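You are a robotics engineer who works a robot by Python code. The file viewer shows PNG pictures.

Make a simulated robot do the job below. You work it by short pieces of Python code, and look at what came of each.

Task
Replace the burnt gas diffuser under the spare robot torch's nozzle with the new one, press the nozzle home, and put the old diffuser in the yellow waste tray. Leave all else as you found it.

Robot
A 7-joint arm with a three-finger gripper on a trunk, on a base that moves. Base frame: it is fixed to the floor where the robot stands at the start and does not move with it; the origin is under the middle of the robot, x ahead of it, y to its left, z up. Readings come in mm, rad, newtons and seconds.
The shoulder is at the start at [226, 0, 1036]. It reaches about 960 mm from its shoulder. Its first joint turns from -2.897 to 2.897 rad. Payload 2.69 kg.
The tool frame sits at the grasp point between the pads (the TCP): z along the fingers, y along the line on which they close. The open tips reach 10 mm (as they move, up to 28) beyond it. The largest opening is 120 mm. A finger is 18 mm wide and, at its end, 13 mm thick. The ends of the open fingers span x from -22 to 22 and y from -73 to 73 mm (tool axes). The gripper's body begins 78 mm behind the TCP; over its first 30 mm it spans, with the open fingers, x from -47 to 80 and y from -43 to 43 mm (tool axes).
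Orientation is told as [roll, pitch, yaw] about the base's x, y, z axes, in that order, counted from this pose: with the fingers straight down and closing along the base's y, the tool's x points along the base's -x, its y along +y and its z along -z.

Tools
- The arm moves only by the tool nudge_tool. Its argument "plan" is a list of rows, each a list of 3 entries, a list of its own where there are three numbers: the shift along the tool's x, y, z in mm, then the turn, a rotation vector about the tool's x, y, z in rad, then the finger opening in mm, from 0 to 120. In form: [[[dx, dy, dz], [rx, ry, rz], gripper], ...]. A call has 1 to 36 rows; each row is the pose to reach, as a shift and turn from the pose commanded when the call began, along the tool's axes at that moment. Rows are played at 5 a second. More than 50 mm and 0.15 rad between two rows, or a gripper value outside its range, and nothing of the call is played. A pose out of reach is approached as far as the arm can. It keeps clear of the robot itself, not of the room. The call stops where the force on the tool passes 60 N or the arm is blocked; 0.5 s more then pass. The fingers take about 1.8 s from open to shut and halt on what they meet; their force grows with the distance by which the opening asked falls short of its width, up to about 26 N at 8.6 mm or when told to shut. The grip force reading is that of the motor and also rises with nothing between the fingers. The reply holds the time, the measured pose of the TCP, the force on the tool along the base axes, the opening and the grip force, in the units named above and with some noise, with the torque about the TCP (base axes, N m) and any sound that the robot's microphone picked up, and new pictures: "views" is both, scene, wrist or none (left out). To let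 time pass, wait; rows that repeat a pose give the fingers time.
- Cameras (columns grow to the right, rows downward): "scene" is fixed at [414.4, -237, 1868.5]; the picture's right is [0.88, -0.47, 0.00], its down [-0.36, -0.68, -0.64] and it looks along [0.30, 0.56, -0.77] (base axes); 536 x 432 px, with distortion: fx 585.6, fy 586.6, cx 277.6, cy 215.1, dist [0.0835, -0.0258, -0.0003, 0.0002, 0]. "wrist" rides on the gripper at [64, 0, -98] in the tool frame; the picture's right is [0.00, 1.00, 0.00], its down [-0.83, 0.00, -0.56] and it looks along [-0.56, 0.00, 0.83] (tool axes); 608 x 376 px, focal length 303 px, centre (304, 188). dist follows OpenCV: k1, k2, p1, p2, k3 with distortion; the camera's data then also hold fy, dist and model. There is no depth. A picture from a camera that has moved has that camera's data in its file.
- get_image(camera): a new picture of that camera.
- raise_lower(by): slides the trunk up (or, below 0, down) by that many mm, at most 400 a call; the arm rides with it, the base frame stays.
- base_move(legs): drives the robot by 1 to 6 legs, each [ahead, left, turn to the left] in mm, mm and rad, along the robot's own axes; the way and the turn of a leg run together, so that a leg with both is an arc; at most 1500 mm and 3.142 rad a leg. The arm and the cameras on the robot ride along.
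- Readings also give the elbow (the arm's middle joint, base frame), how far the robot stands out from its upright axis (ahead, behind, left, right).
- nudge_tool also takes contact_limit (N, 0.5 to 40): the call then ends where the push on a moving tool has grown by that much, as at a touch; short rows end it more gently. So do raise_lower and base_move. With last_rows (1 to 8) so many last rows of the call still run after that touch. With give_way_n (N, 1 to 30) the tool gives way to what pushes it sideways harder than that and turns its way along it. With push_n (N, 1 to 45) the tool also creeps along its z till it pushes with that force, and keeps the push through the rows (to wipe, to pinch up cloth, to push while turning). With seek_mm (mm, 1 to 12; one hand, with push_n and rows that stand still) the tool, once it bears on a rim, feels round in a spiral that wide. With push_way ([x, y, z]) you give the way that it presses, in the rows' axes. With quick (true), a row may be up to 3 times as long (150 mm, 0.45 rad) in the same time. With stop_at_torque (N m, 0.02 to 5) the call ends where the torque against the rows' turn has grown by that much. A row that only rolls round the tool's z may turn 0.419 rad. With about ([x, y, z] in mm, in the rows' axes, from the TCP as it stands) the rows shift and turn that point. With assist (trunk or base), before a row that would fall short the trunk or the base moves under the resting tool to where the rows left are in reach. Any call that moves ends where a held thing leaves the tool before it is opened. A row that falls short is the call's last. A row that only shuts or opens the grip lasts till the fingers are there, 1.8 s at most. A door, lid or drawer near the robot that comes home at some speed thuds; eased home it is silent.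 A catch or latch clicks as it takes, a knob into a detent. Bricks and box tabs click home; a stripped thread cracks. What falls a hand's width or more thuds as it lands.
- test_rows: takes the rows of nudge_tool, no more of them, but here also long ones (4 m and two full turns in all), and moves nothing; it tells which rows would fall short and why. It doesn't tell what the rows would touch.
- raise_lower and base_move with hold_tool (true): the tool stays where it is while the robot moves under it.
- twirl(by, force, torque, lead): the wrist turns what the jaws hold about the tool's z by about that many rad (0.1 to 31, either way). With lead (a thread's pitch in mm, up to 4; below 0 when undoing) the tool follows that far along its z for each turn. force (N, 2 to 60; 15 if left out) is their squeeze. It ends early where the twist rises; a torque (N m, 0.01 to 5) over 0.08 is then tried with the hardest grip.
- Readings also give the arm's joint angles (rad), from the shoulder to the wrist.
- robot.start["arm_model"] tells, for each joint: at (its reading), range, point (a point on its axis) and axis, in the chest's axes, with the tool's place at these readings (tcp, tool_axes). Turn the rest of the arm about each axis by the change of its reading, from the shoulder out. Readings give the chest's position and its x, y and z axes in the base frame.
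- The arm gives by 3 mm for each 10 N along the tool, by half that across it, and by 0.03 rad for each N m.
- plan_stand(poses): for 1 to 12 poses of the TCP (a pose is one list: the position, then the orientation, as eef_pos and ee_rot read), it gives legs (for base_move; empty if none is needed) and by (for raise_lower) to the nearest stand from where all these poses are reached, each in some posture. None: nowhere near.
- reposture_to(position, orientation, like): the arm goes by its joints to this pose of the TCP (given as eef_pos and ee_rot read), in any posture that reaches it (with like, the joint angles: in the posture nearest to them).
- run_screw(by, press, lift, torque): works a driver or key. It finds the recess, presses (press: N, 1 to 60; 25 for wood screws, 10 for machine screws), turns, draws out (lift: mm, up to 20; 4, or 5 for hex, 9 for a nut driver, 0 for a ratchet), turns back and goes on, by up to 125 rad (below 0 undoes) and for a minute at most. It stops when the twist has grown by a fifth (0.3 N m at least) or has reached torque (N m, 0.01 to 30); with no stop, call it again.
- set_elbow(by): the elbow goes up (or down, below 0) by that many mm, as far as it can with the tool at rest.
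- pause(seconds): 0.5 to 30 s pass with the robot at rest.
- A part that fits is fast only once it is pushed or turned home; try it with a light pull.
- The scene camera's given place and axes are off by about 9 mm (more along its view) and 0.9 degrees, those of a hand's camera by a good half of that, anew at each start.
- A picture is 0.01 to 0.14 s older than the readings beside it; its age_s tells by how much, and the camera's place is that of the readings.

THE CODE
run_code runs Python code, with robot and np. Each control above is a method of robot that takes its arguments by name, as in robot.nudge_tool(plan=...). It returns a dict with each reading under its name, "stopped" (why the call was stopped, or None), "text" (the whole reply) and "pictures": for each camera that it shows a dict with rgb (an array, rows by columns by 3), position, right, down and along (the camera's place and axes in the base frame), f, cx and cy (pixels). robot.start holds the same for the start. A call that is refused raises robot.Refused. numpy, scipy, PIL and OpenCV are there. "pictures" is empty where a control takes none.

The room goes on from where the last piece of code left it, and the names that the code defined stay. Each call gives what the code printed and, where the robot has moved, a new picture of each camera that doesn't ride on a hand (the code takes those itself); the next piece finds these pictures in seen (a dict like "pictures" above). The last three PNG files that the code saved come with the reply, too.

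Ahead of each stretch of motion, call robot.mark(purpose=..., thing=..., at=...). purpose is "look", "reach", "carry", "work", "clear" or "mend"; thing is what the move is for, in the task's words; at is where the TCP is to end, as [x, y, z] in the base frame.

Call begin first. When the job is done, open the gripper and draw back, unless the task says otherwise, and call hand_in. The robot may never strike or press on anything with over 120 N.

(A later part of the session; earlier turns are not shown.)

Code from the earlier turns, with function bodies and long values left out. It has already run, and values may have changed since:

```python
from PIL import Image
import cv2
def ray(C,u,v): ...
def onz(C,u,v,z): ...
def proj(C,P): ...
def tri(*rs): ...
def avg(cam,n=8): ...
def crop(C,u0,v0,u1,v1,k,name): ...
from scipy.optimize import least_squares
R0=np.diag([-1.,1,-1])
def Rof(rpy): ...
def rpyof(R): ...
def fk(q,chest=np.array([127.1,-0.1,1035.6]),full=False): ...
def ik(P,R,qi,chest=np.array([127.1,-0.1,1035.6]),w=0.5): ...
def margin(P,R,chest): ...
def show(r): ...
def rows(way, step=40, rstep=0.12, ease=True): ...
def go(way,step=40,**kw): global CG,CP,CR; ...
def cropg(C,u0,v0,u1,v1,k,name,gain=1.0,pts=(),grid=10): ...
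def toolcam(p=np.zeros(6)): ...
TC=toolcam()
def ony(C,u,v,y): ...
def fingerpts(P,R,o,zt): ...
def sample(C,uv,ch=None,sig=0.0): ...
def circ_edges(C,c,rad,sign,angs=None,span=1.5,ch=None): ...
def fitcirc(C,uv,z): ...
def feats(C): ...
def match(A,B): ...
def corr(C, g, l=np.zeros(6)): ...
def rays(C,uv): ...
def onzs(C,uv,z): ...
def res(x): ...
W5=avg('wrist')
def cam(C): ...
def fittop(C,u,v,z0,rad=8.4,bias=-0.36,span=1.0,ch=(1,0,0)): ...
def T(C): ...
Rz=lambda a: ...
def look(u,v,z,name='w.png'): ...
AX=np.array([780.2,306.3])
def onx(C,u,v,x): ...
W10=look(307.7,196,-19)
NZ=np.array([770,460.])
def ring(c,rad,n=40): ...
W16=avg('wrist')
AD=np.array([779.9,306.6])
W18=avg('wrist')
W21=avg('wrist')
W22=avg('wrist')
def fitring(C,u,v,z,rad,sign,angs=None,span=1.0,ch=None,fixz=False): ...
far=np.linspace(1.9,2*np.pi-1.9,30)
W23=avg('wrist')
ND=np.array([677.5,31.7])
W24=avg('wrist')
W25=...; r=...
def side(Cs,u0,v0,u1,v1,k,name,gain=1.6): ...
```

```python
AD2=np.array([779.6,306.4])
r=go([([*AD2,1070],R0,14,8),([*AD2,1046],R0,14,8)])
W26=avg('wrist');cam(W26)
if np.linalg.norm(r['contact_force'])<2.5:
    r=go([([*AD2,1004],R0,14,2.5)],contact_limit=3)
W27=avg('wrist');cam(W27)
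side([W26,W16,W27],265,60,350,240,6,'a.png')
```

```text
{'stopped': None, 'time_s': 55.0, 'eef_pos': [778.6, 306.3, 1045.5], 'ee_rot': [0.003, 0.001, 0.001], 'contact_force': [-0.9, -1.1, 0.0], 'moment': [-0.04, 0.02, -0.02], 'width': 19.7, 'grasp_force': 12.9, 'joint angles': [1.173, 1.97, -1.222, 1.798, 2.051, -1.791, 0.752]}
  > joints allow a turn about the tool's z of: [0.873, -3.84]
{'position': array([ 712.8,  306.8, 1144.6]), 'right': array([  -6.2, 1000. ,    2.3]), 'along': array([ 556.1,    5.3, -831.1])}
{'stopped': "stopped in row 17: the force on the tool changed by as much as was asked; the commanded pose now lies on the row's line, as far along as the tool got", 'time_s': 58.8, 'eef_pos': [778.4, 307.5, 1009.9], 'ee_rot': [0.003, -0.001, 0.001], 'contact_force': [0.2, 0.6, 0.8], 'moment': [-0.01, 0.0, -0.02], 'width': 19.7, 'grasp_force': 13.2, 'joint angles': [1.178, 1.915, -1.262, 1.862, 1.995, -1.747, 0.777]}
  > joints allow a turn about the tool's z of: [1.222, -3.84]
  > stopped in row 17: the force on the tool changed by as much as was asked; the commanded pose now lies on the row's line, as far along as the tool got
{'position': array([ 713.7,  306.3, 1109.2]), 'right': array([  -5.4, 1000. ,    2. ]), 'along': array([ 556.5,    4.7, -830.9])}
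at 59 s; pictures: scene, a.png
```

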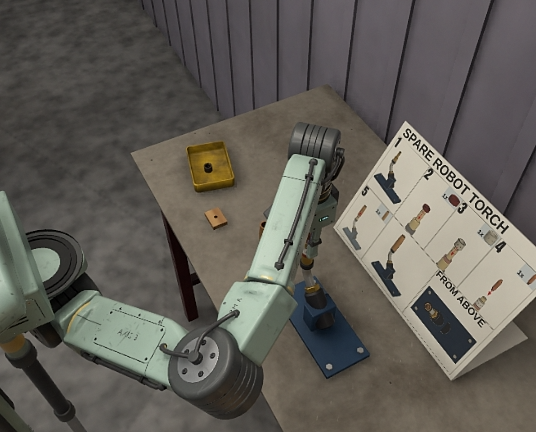

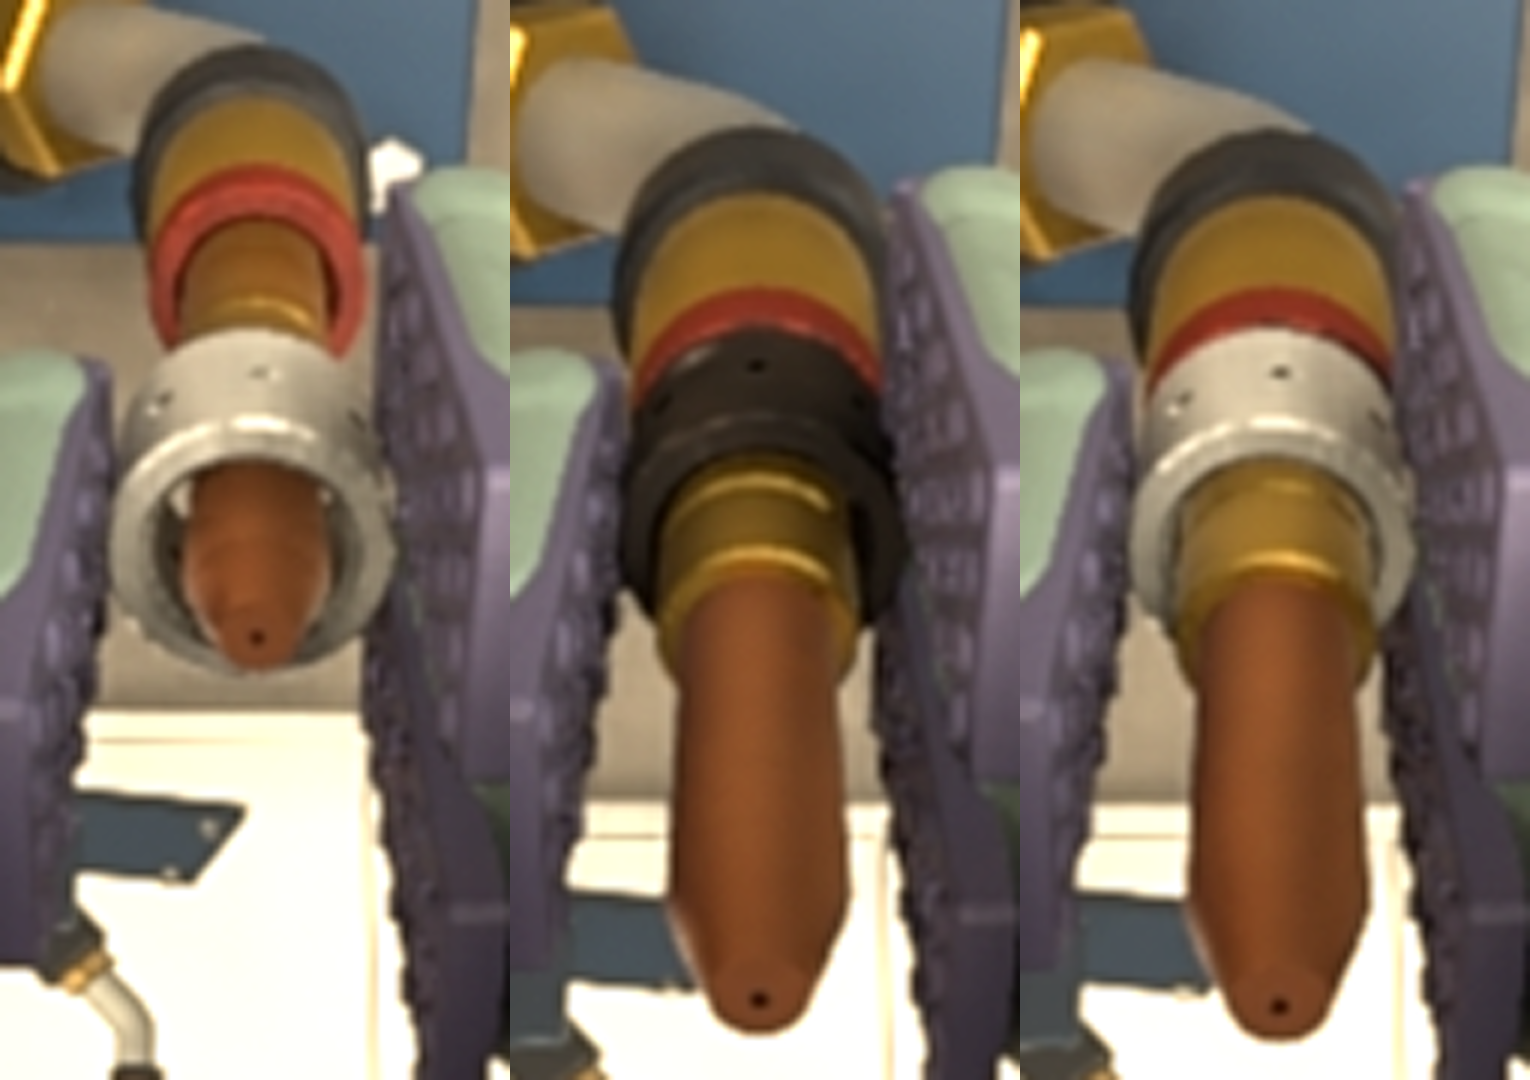

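```python
CP=np.array([*AD2,1009.3]);CR=R0.copy()
robot.mark(purpose='clear',thing='new gas diffuser',at=[780,307,1085])
r=go([([*AD2,1009.3],R0,34),([*AD2,1020],R0,40),([*AD2,1085],R0,44,25)])
W28=avg('wrist');cam(W28);cropg(W28,265,40,350,140,9,'a.png',1.4)
robot.mark(purpose='reach',thing='nozzle',at=[770,460,859])
r=go([([778,340,1090],R0,44,35),([773,420,1065],R0,44,45),([*NZ,1000],R0,44,40),([*NZ,950],R0,44,30),([*NZ,935],R0,44,30)])
W29=look(306.7,124,40)
```

```text
{'stopped': None, 'time_s': 60.5, 'eef_pos': [778.7, 308.6, 1088.6], 'ee_rot': [0.003, 0.001, 0.001], 'contact_force': [0.1, -0.1, -0.3], 'moment': [-0.04, 0.02, 0.02], 'width': 43.9, 'grasp_force': 0.1, 'joint angles': [1.15, 2.011, -1.169, 1.717, 2.089, -1.861, 0.737]}
  > joints allow a turn about the tool's z of: [0.698, -3.665]
{'position': array([ 713.9,  307.9, 1185. ]), 'right': array([  -5.2, 1000. ,    1.5]), 'along': array([ 555.9,    4.1, -831.3])}
{'stopped': None, 'time_s': 62.6, 'eef_pos': [769.4, 460.7, 936.7], 'ee_rot': [0.001, 0.001, 0.001], 'contact_force': [0.4, 0.1, 0.9], 'moment': [-0.01, -0.01, 0.0], 'width': 43.9, 'grasp_force': 0.1, 'joint angles': [0.862, 1.881, -1.405, 1.99, 1.922, -1.59, 1.159]}
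  > joints allow a turn about the tool's z of: [1.92, -4.189]
{'position': array([ 704.2,  459.9, 1033.7]), 'right': array([  -4.4, 1000. ,    0.3]), 'along': array([ 558.5,    2.8, -829.5])}
top (array([ 6.97,  1.28, 39.68]), np.float64(0.0333123785941547))
at 63 s; pictures: scene, a.png, w.png
```

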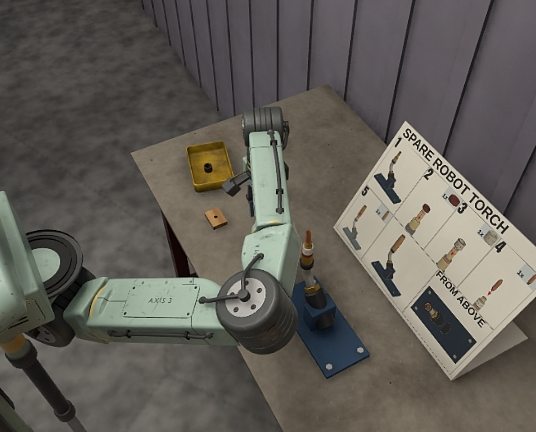

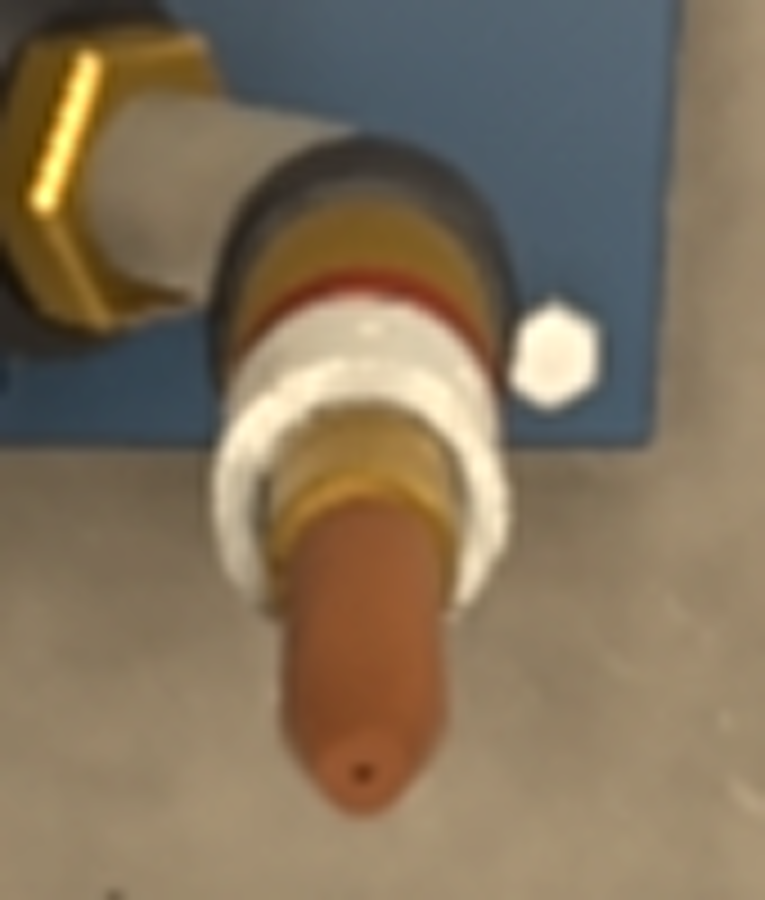

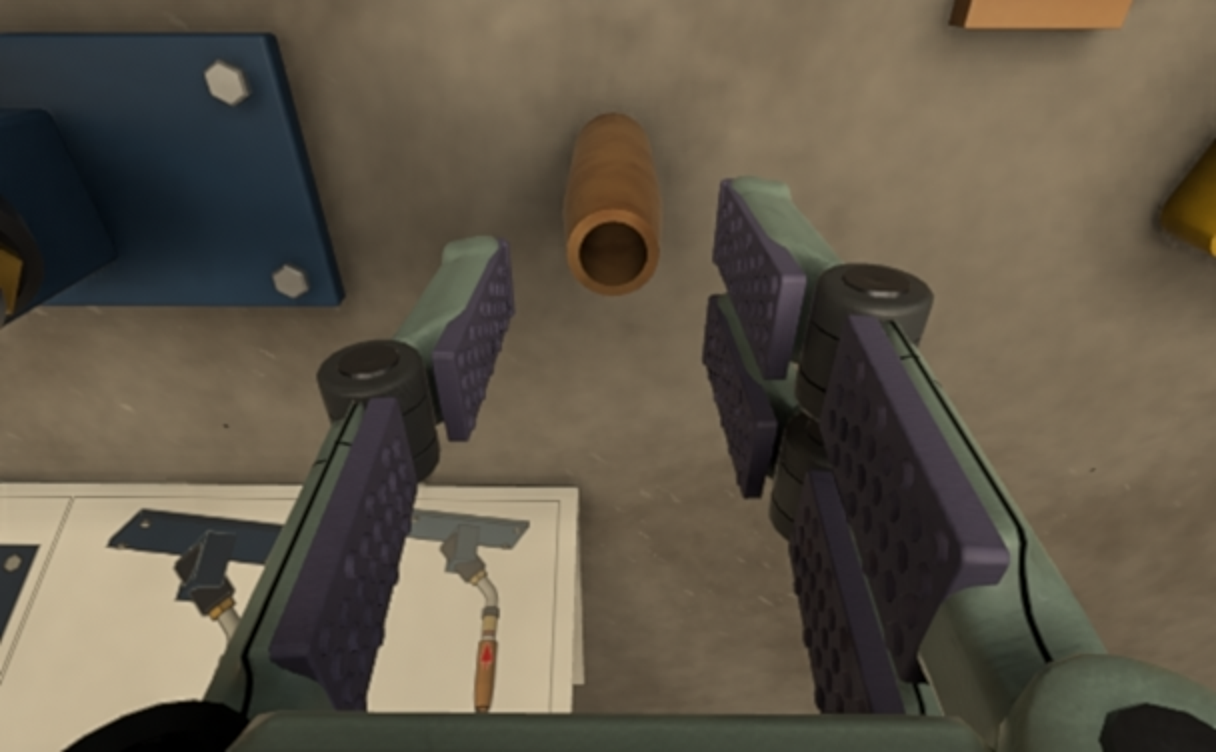

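```python
r=go([([*NZ,875],R0,38,20),([*NZ,857],R0,38,9),([*NZ,857],R0,31),([*NZ,857],R0,0),([*NZ,857],R0,0)])
W30=look(307.6,239,-38.3,'a.png')
if 27<r['width']<29:
    robot.mark(purpose='carry',thing='nozzle back onto the torch',at=[780,307,1020])
    r=go([([*NZ,870],R0,0),([*NZ,1000],R0,0,35),([772,435,1075],R0,0,40),([776,380,1120],R0,0,36),([779.5,320,1126],R0,0,30),([*AX,1124],R0,0),([*AX,1118],R0,0),([*AX,1118],R0,0),([*AX,1118],R0,0)])
    W31=look(307.6,239,-38.3)
    side([W10,W31],265,35,350,135,8,'b.png')
```

```text
{'stopped': None, 'time_s': 65.0, 'eef_pos': [768.7, 460.0, 859.1], 'ee_rot': [0.001, 0.001, 0.001], 'contact_force': [0.1, 0.7, 0.7], 'moment': [-0.03, 0.01, 0.01], 'width': 28.1, 'grasp_force': 26.0, 'joint angles': [0.855, 1.791, -1.546, 2.051, 1.777, -1.491, 1.19]}
  > mean force: [-0.02, 0.48, 0.61]
  > joints allow a turn about the tool's z of: [1.92, -4.189]
{'position': array([704.4, 459.2, 957.6]), 'right': array([  -4.4, 1000. ,    1.2]), 'along': array([ 555.1,    3.4, -831.8])}
top (array([  6.01,   0.79, -37.32]), np.float64(0.03263618903183563))
{'stopped': None, 'time_s': 68.3, 'eef_pos': [779.9, 307.8, 1121.5], 'ee_rot': [0.001, 0.001, 0.001], 'contact_force': [-0.5, -1.5, -1.6], 'moment': [0.02, 0.03, -0.04], 'width': 28.1, 'grasp_force': 25.8, 'joint angles': [1.1, 2.0, -1.096, 1.637, 2.072, -1.969, 0.745]}
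  > mean force: [-0.05, -0.29, -1.74]
  > joints allow a turn about the tool's z of: [2.269, -3.665]
{'position': array([ 714.1,  306.4, 1218.7]), 'right': array([  -3.9, 1000. ,    0.1]), 'along': array([ 555.8,    2.2, -831.3])}
top (array([  6.28,   0.8 , -37.64]), np.float64(0.029502388742071298))
at 68 s; pictures: scene, a.png, w.png, b.png
```

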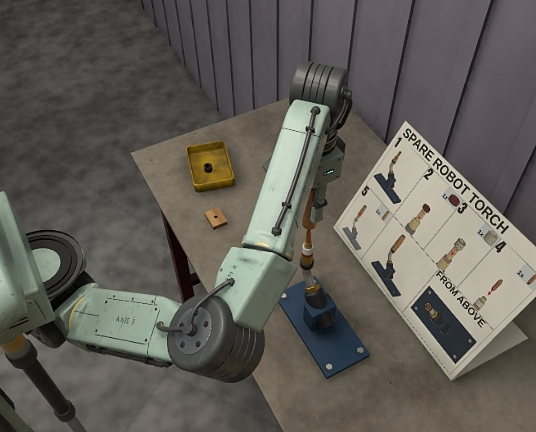

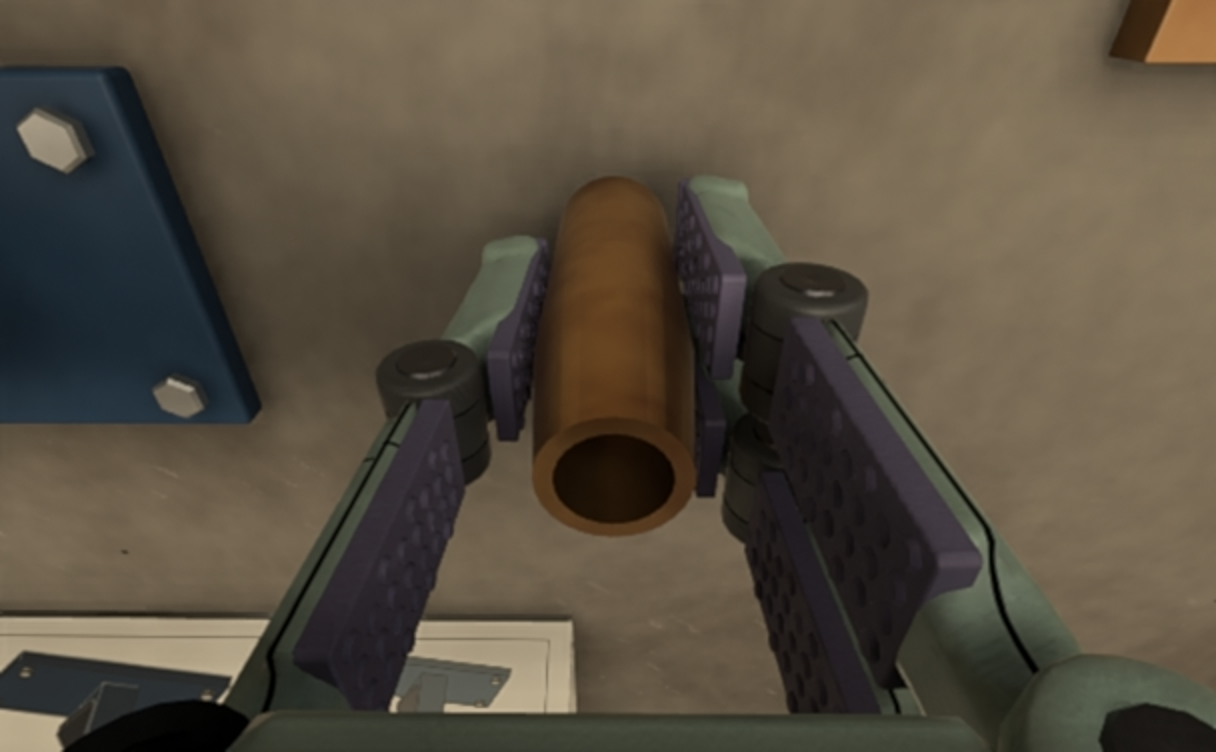

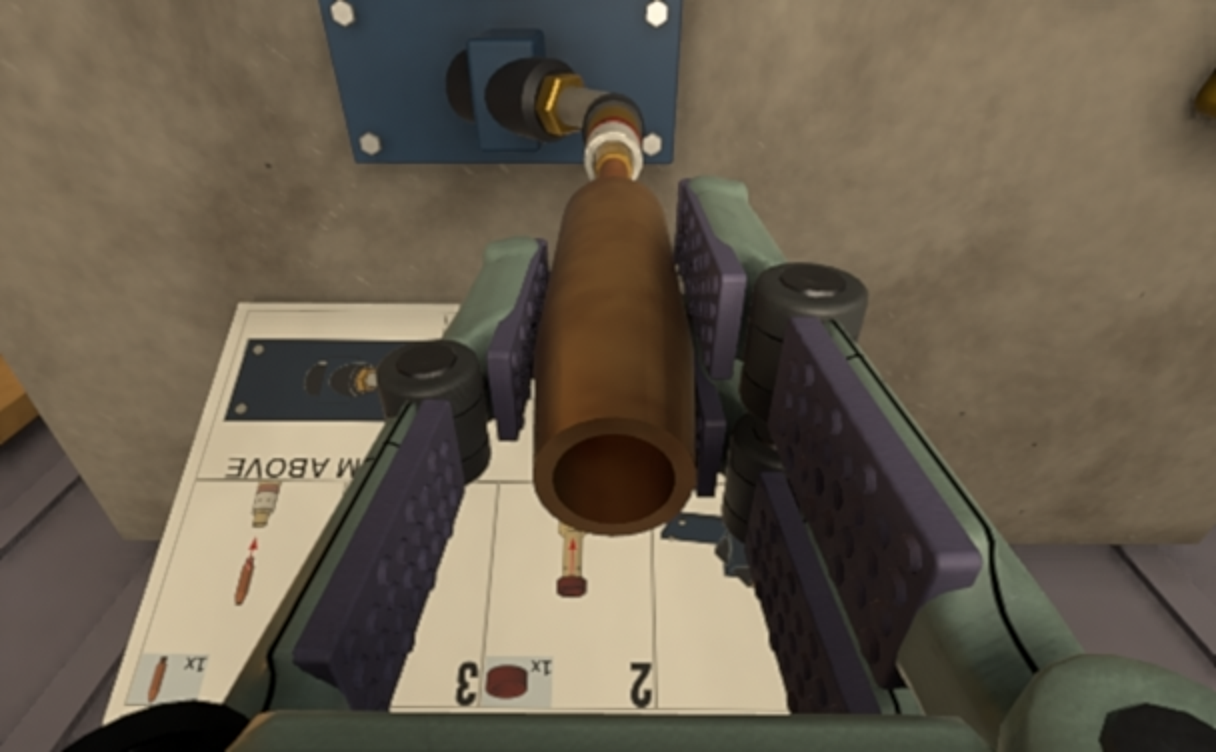

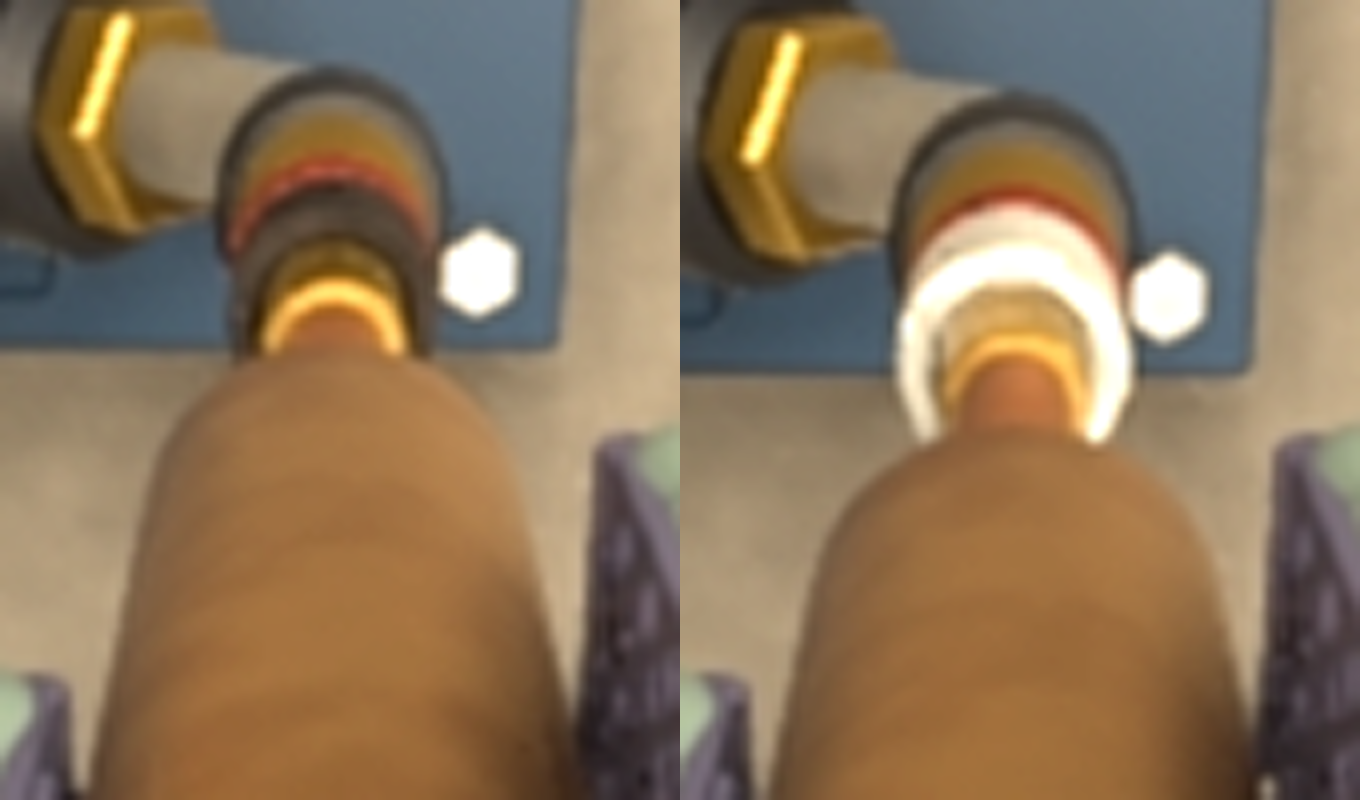

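```python
r=go([([*AX,1100],R0,0,9),([*AX,1064],R0,0,9)])
W32=look(307.6,239,-37.5)
near=np.linspace(-1.15,1.15,25)
print('noz bottom W31',fitring(W31,*proj(TC,[6,1.5,59.7]),59.7,14.2,0,angs=near,fixz=True,ch=(1,0,-1)))
print('noz bottom W5',fitring(W5,*proj(TC,[6.3,1.5,55.6]),55.6,14.2,-1,angs=near,fixz=True,ch=(1,0,-1)))
cropg(W32,270,50,345,130,12,'a.png',1.5)
```

```text
{'stopped': None, 'time_s': 69.9, 'eef_pos': [778.8, 306.5, 1064.7], 'ee_rot': [0.001, 0.001, 0.001], 'contact_force': [-0.2, 0.4, -0.6], 'moment': [0.0, 0.01, 0.02], 'width': 28.1, 'grasp_force': 25.8, 'joint angles': [1.131, 1.925, -1.148, 1.756, 2.021, -1.89, 0.777]}
  > joints allow a turn about the tool's z of: [1.222, -3.84]
{'position': array([ 715.7,  307. , 1164.1]), 'right': array([  -4.2, 1000. ,    0.5]), 'along': array([ 555.6,    2.8, -831.4])}
top (array([  6.17,   0.8 , -37.52]), np.float64(0.03175908167772462))
noz bottom W31 (array([ 7.61,  2.21, 59.7 ]), np.float64(12.49), np.float64(0.378))
noz bottom W5 (array([ 7.06,  1.53, 55.6 ]), np.float64(13.61), np.float64(0.213))
at 70 s; pictures: scene, w.png, a.png
```

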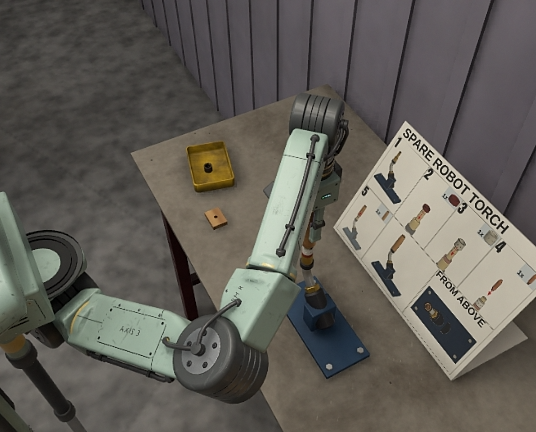

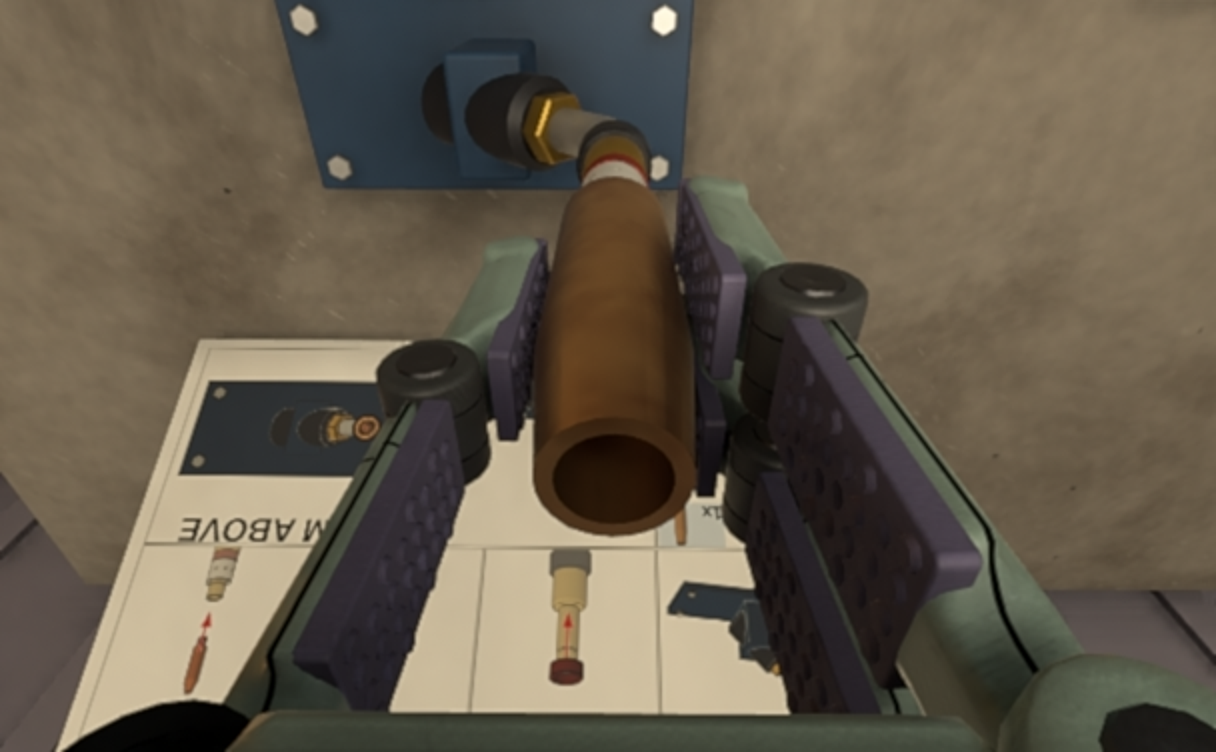

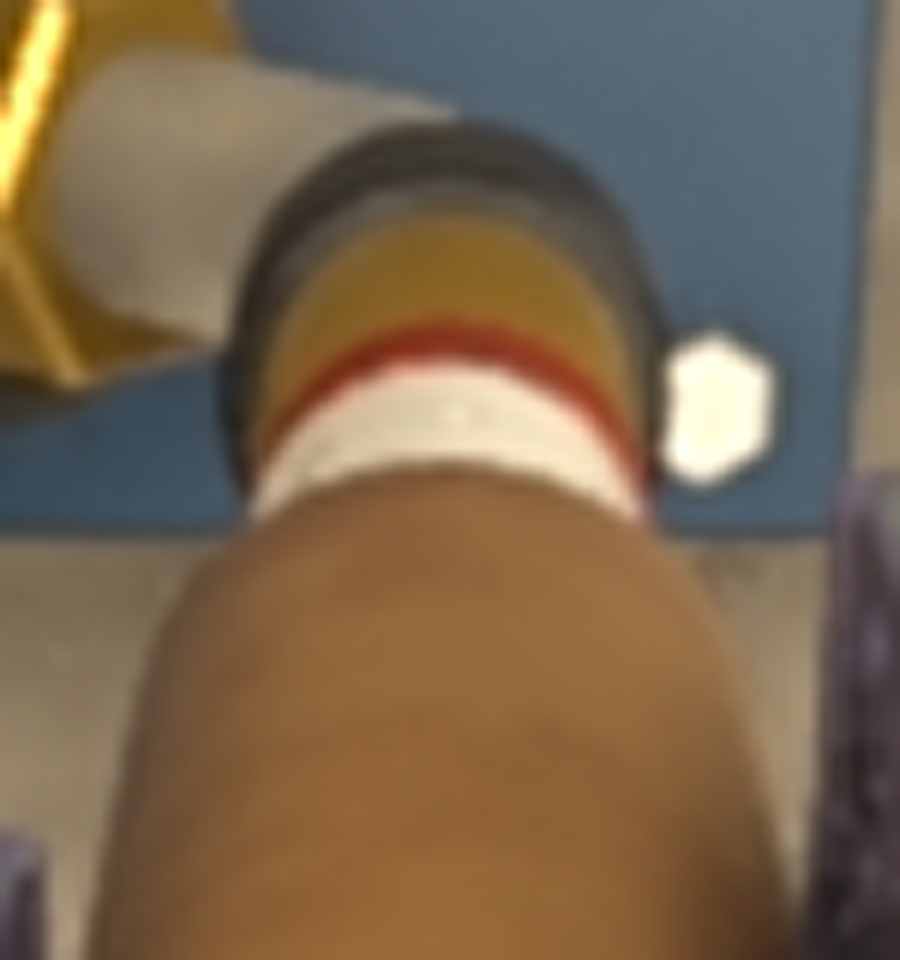

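```python
AN=np.array([779.8,306.4])
r=go([([*AN,1010],R0,0,3)],contact_limit=4)
W33=look(307.6,239,-37.5)
```

```text
{'stopped': "stopped in row 18: the force on the tool changed by as much as was asked; the commanded pose now lies on the row's line, as far along as the tool got", 'time_s': 74.0, 'eef_pos': [779.8, 307.4, 1019.8], 'ee_rot': [0.0, 0.003, 0.001], 'contact_force': [-1.9, 0.2, -4.6], 'moment': [0.05, 0.11, 0.0], 'width': 28.1, 'grasp_force': 25.9, 'joint angles': [1.147, 1.861, -1.206, 1.841, 1.962, -1.829, 0.799]}
  > joints allow a turn about the tool's z of: [1.745, -3.84]
  > stopped in row 18: the force on the tool changed by as much as was asked; the commanded pose now lies on the row's line, as far along as the tool got
{'position': array([ 714.8,  307.1, 1117.8]), 'right': array([  -4.5, 1000. ,   -0.3]), 'along': array([ 554.6,    2.2, -832.1])}
top (array([  6.27,   0.93, -37.45]), np.float64(0.02881875472068178))
at 74 s; pictures: scene, w.png
```

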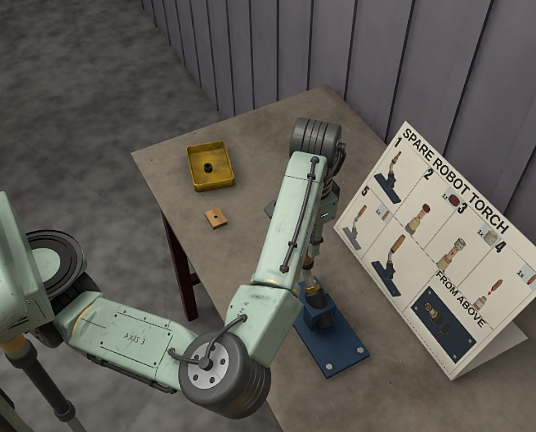

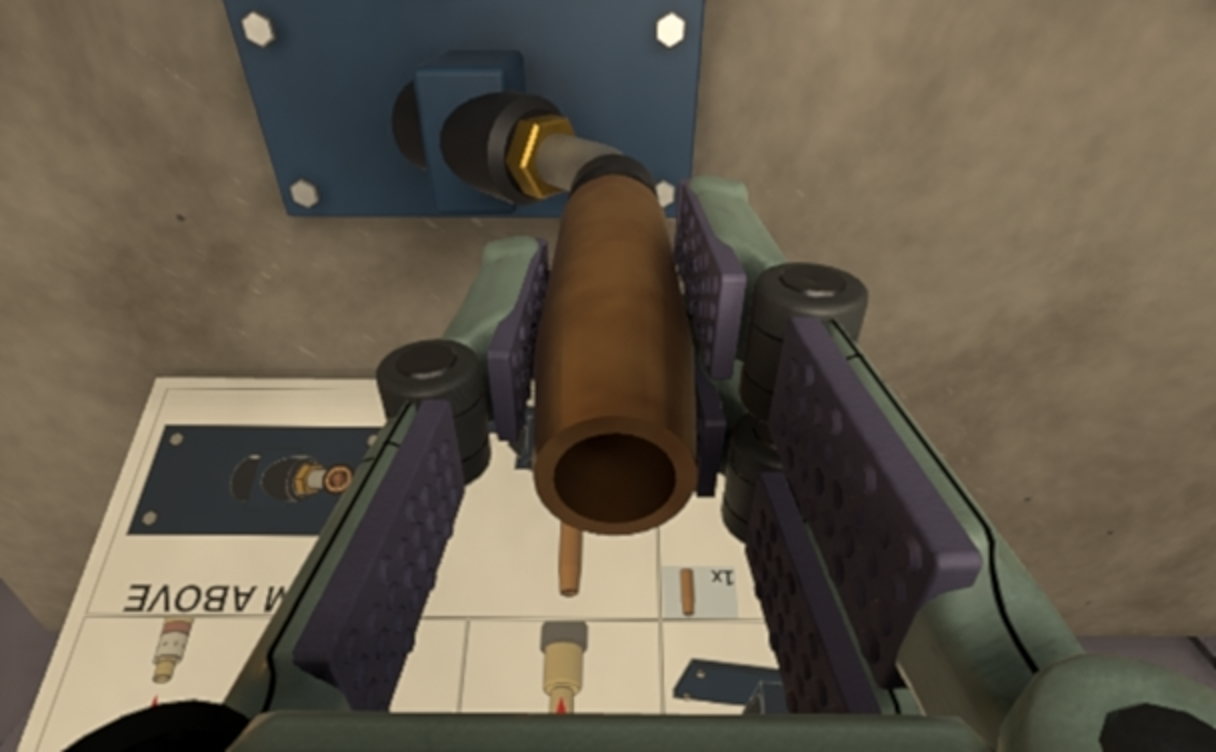

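```python
CP=np.array([*AN,1018.8]);CR=R0.copy()
robot.mark(purpose='work',thing='nozzle (press it home)',at=[779,307,1005])
AN=np.array([779.2,306.5])
r=go([([*AN,1017.5],Rz(.03),0),([*AN,1009],Rz(.25),0,1.5),([*AN,1009],Rz(.25),0),([*AN,1009],Rz(.25),0)])
W34=look(307.6,239,-37.5)
cropg(W34,260,70,355,285,6,'a.png',1.7)
```

```text
{'stopped': None, 'time_s': 75.9, 'eef_pos': [778.4, 307.7, 1012.8], 'ee_rot': [0.0, -0.008, 0.246], 'contact_force': [0.0, -0.4, 6.8], 'moment': [0.0, -0.02, -0.01], 'width': 28.1, 'grasp_force': 26.0, 'joint angles': [1.159, 1.857, -1.215, 1.859, 1.955, -1.808, 0.553]}
  > mean force: [-0.18, -0.07, 6.35]
  > joints allow a turn about the tool's z of: [1.571, -3.491]
{'position': array([ 715. ,  289.7, 1110.9]), 'right': array([-248.7,  968.6,    0.4]), 'along': array([ 543.7,  140. , -827.5])}
top (array([  7.27,   0.98, -37.74]), np.float64(0.032540737664667516))
at 76 s; pictures: scene, w.png, a.png
```

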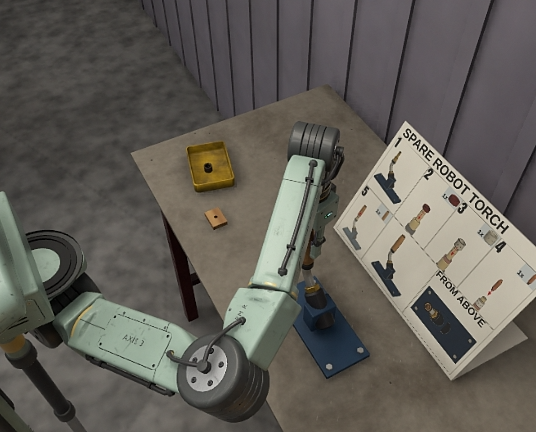

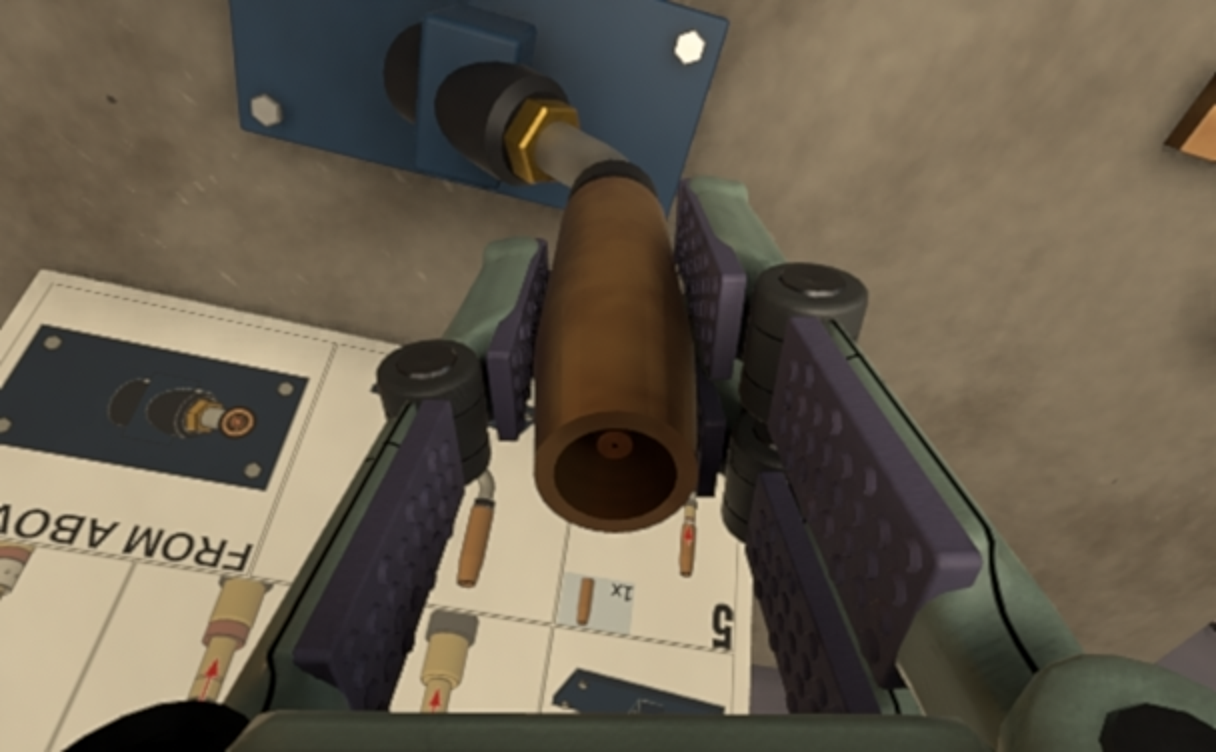

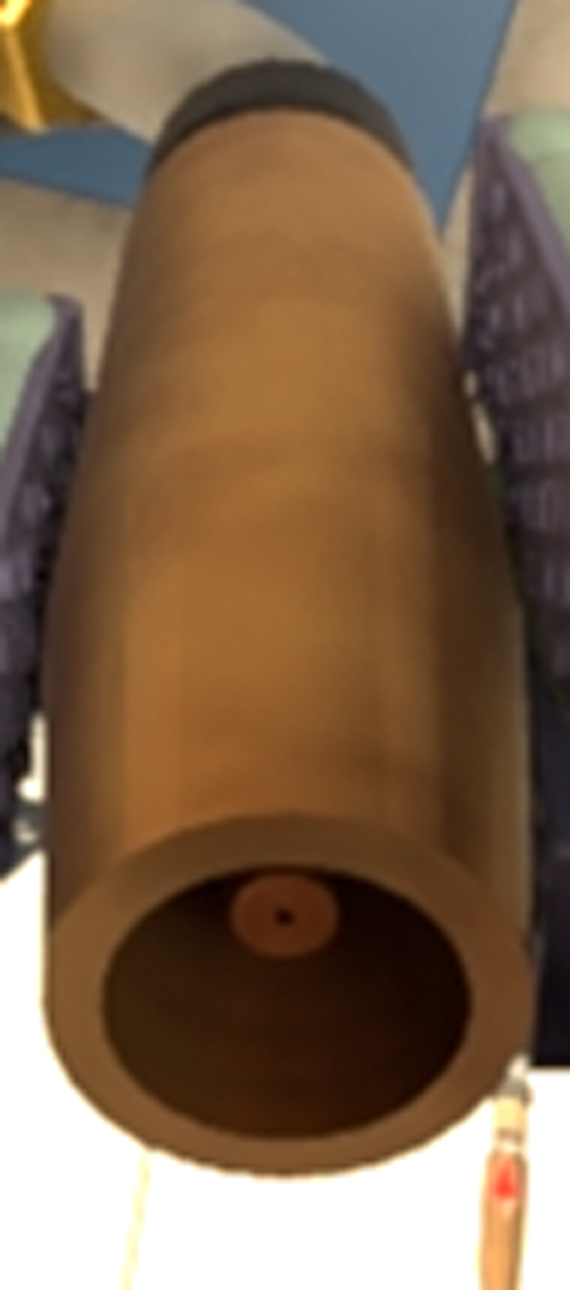

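```python
print(onz(TC,307.4,222.8,-98+1110.9-1042.5))
AN=np.array([779.8,306.5])
r=go([([*AN,998],R0,0,1.5),([*AN,998],R0,0),([*AN,998],R0,0)])
W35=look(307.6,243,-40)
side([W5,W35],260,70,355,300,6,'a.png',1.7)
```

```text
[  5.84   1.   -29.6 ]
{'stopped': None, 'time_s': 78.0, 'eef_pos': [778.8, 308.3, 1005.2], 'ee_rot': [0.001, -0.006, 0.004], 'contact_force': [2.0, 0.7, 11.4], 'moment': [-0.02, -0.07, 0.12], 'width': 27.4, 'grasp_force': 25.2, 'joint angles': [1.169, 1.881, -1.251, 1.871, 1.965, -1.765, 0.785]}
  > mean force: [1.44, -0.18, 12.09]
  > joints allow a turn about the tool's z of: [1.396, -3.84]
{'position': array([ 713.3,  307.4, 1104.4]), 'right': array([ -10.2, 1000. ,   -1.1]), 'along': array([ 560.3,    4.8, -828.3])}
top (array([  3.37,   1.33, -36.44]), np.float64(0.39837748136710427))
at 78 s; pictures: scene, w.png, a.png
```

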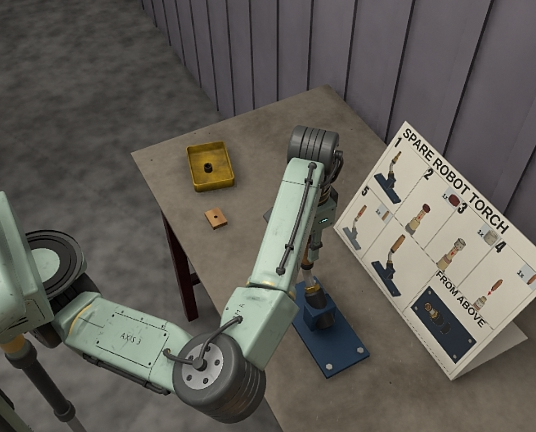

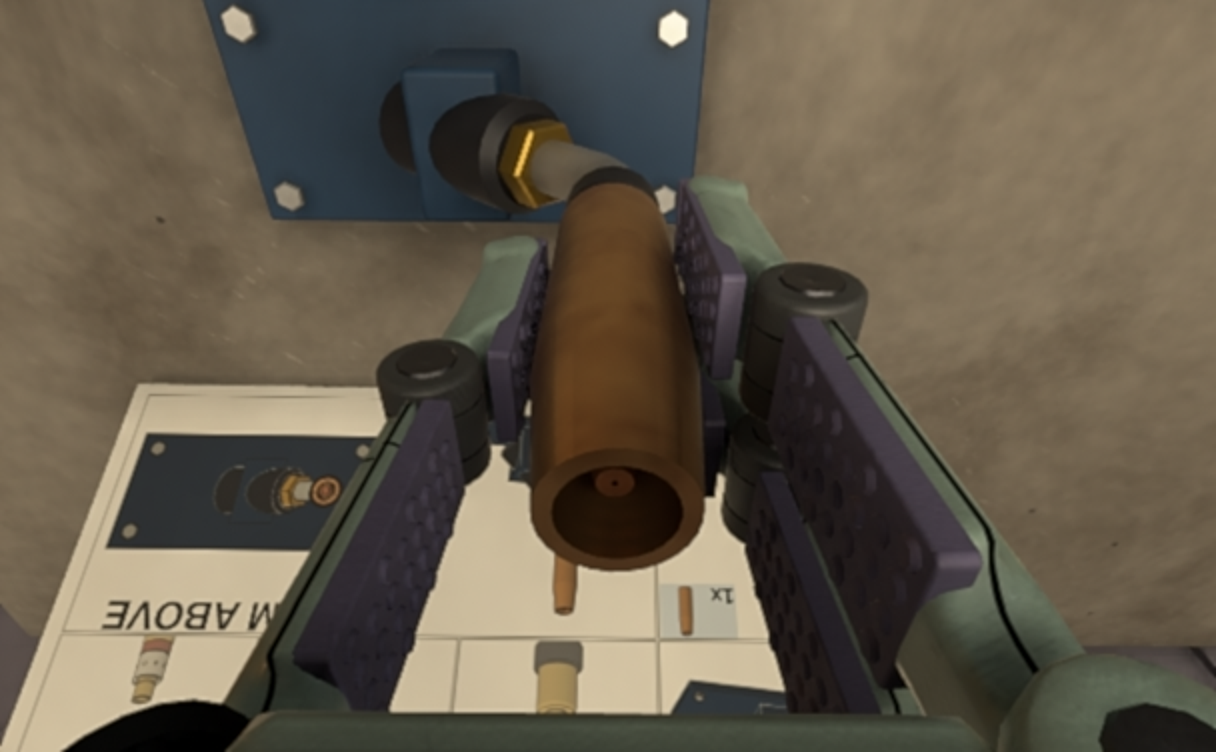

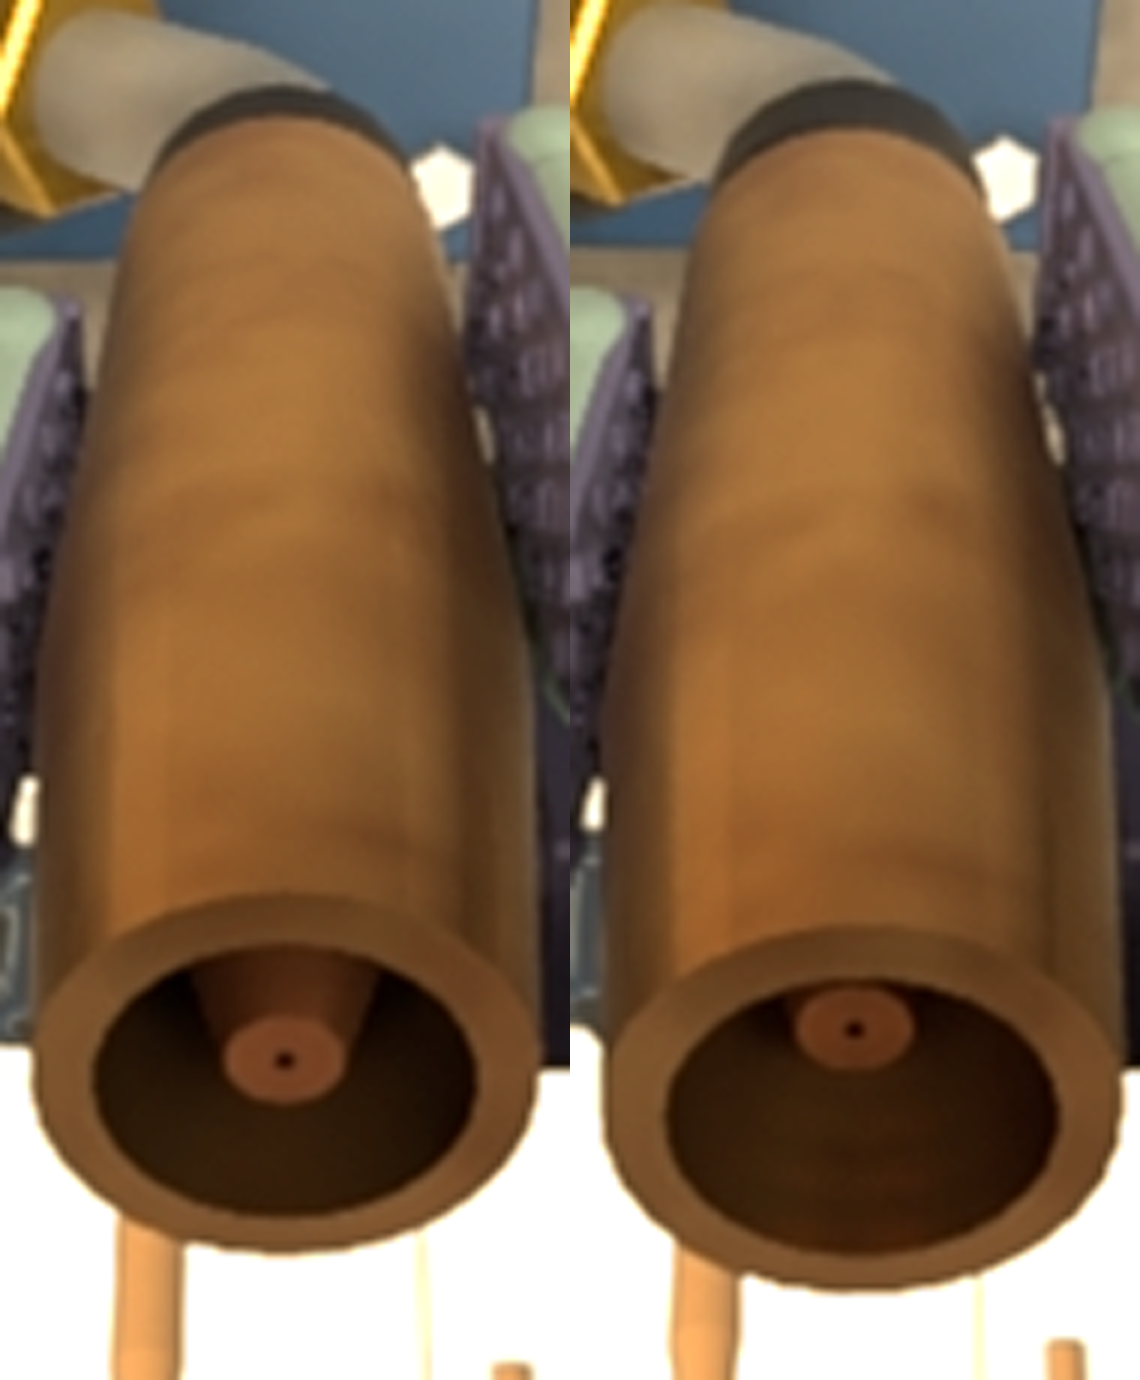

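```python
print(fittop(T(W35),308.7,256,-43))
robot.mark(purpose='work',thing='nozzle (press it home with the shut fingertips)',at=[780,307,1071])
r=go([([*AN,1003],R0,0),([*AN,1003],R0,40),([*AN,1012],R0,40),([*AN,1075],R0,40,22)])
W36=look(306.7,132,28,'a.png')
r=go([([*AN,1088],R0,28),([*AN,1088],R0,0),([*AN,1084],R0,0)])
W37=avg('wrist');cam(W37);crop(W37,0,0,608,376,2,'w.png')
```

```text
(array([  6.65,   1.17, -44.08]), np.float64(0.026411029257191868))
{'stopped': None, 'time_s': 79.9, 'eef_pos': [778.3, 307.8, 1077.4], 'ee_rot': [0.001, -0.001, 0.004], 'contact_force': [1.6, -0.8, -0.1], 'moment': [0.03, -0.01, -0.01], 'width': 40.1, 'grasp_force': 0.0, 'joint angles': [1.143, 1.981, -1.164, 1.733, 2.061, -1.868, 0.749]}
  > joints allow a turn about the tool's z of: [0.873, -3.84]
{'position': array([ 714.3,  307.5, 1176.4]), 'right': array([  -7.9, 1000. ,   -1.2]), 'along': array([ 557.8,    3.5, -829.9])}
top (array([ 7.54,  1.46, 28.29]), np.float64(0.018345518629502955))
{'stopped': None, 'time_s': 81.1, 'eef_pos': [779.2, 307.1, 1085.7], 'ee_rot': [-0.001, 0.001, 0.004], 'contact_force': [0.3, 0.2, 1.2], 'moment': [-0.03, -0.02, -0.01], 'width': 0.2, 'grasp_force': 20.0, 'joint angles': [1.138, 1.988, -1.152, 1.716, 2.066, -1.885, 0.745]}
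  > joints allow a turn about the tool's z of: [0.873, -3.665]
{'position': array([ 714.7,  306. , 1185. ]), 'right': array([  -8. , 1000. ,   -2.1]), 'along': array([ 558.2,    2.7, -829.7])}
at 81 s; pictures: scene, a.png, w.png
```

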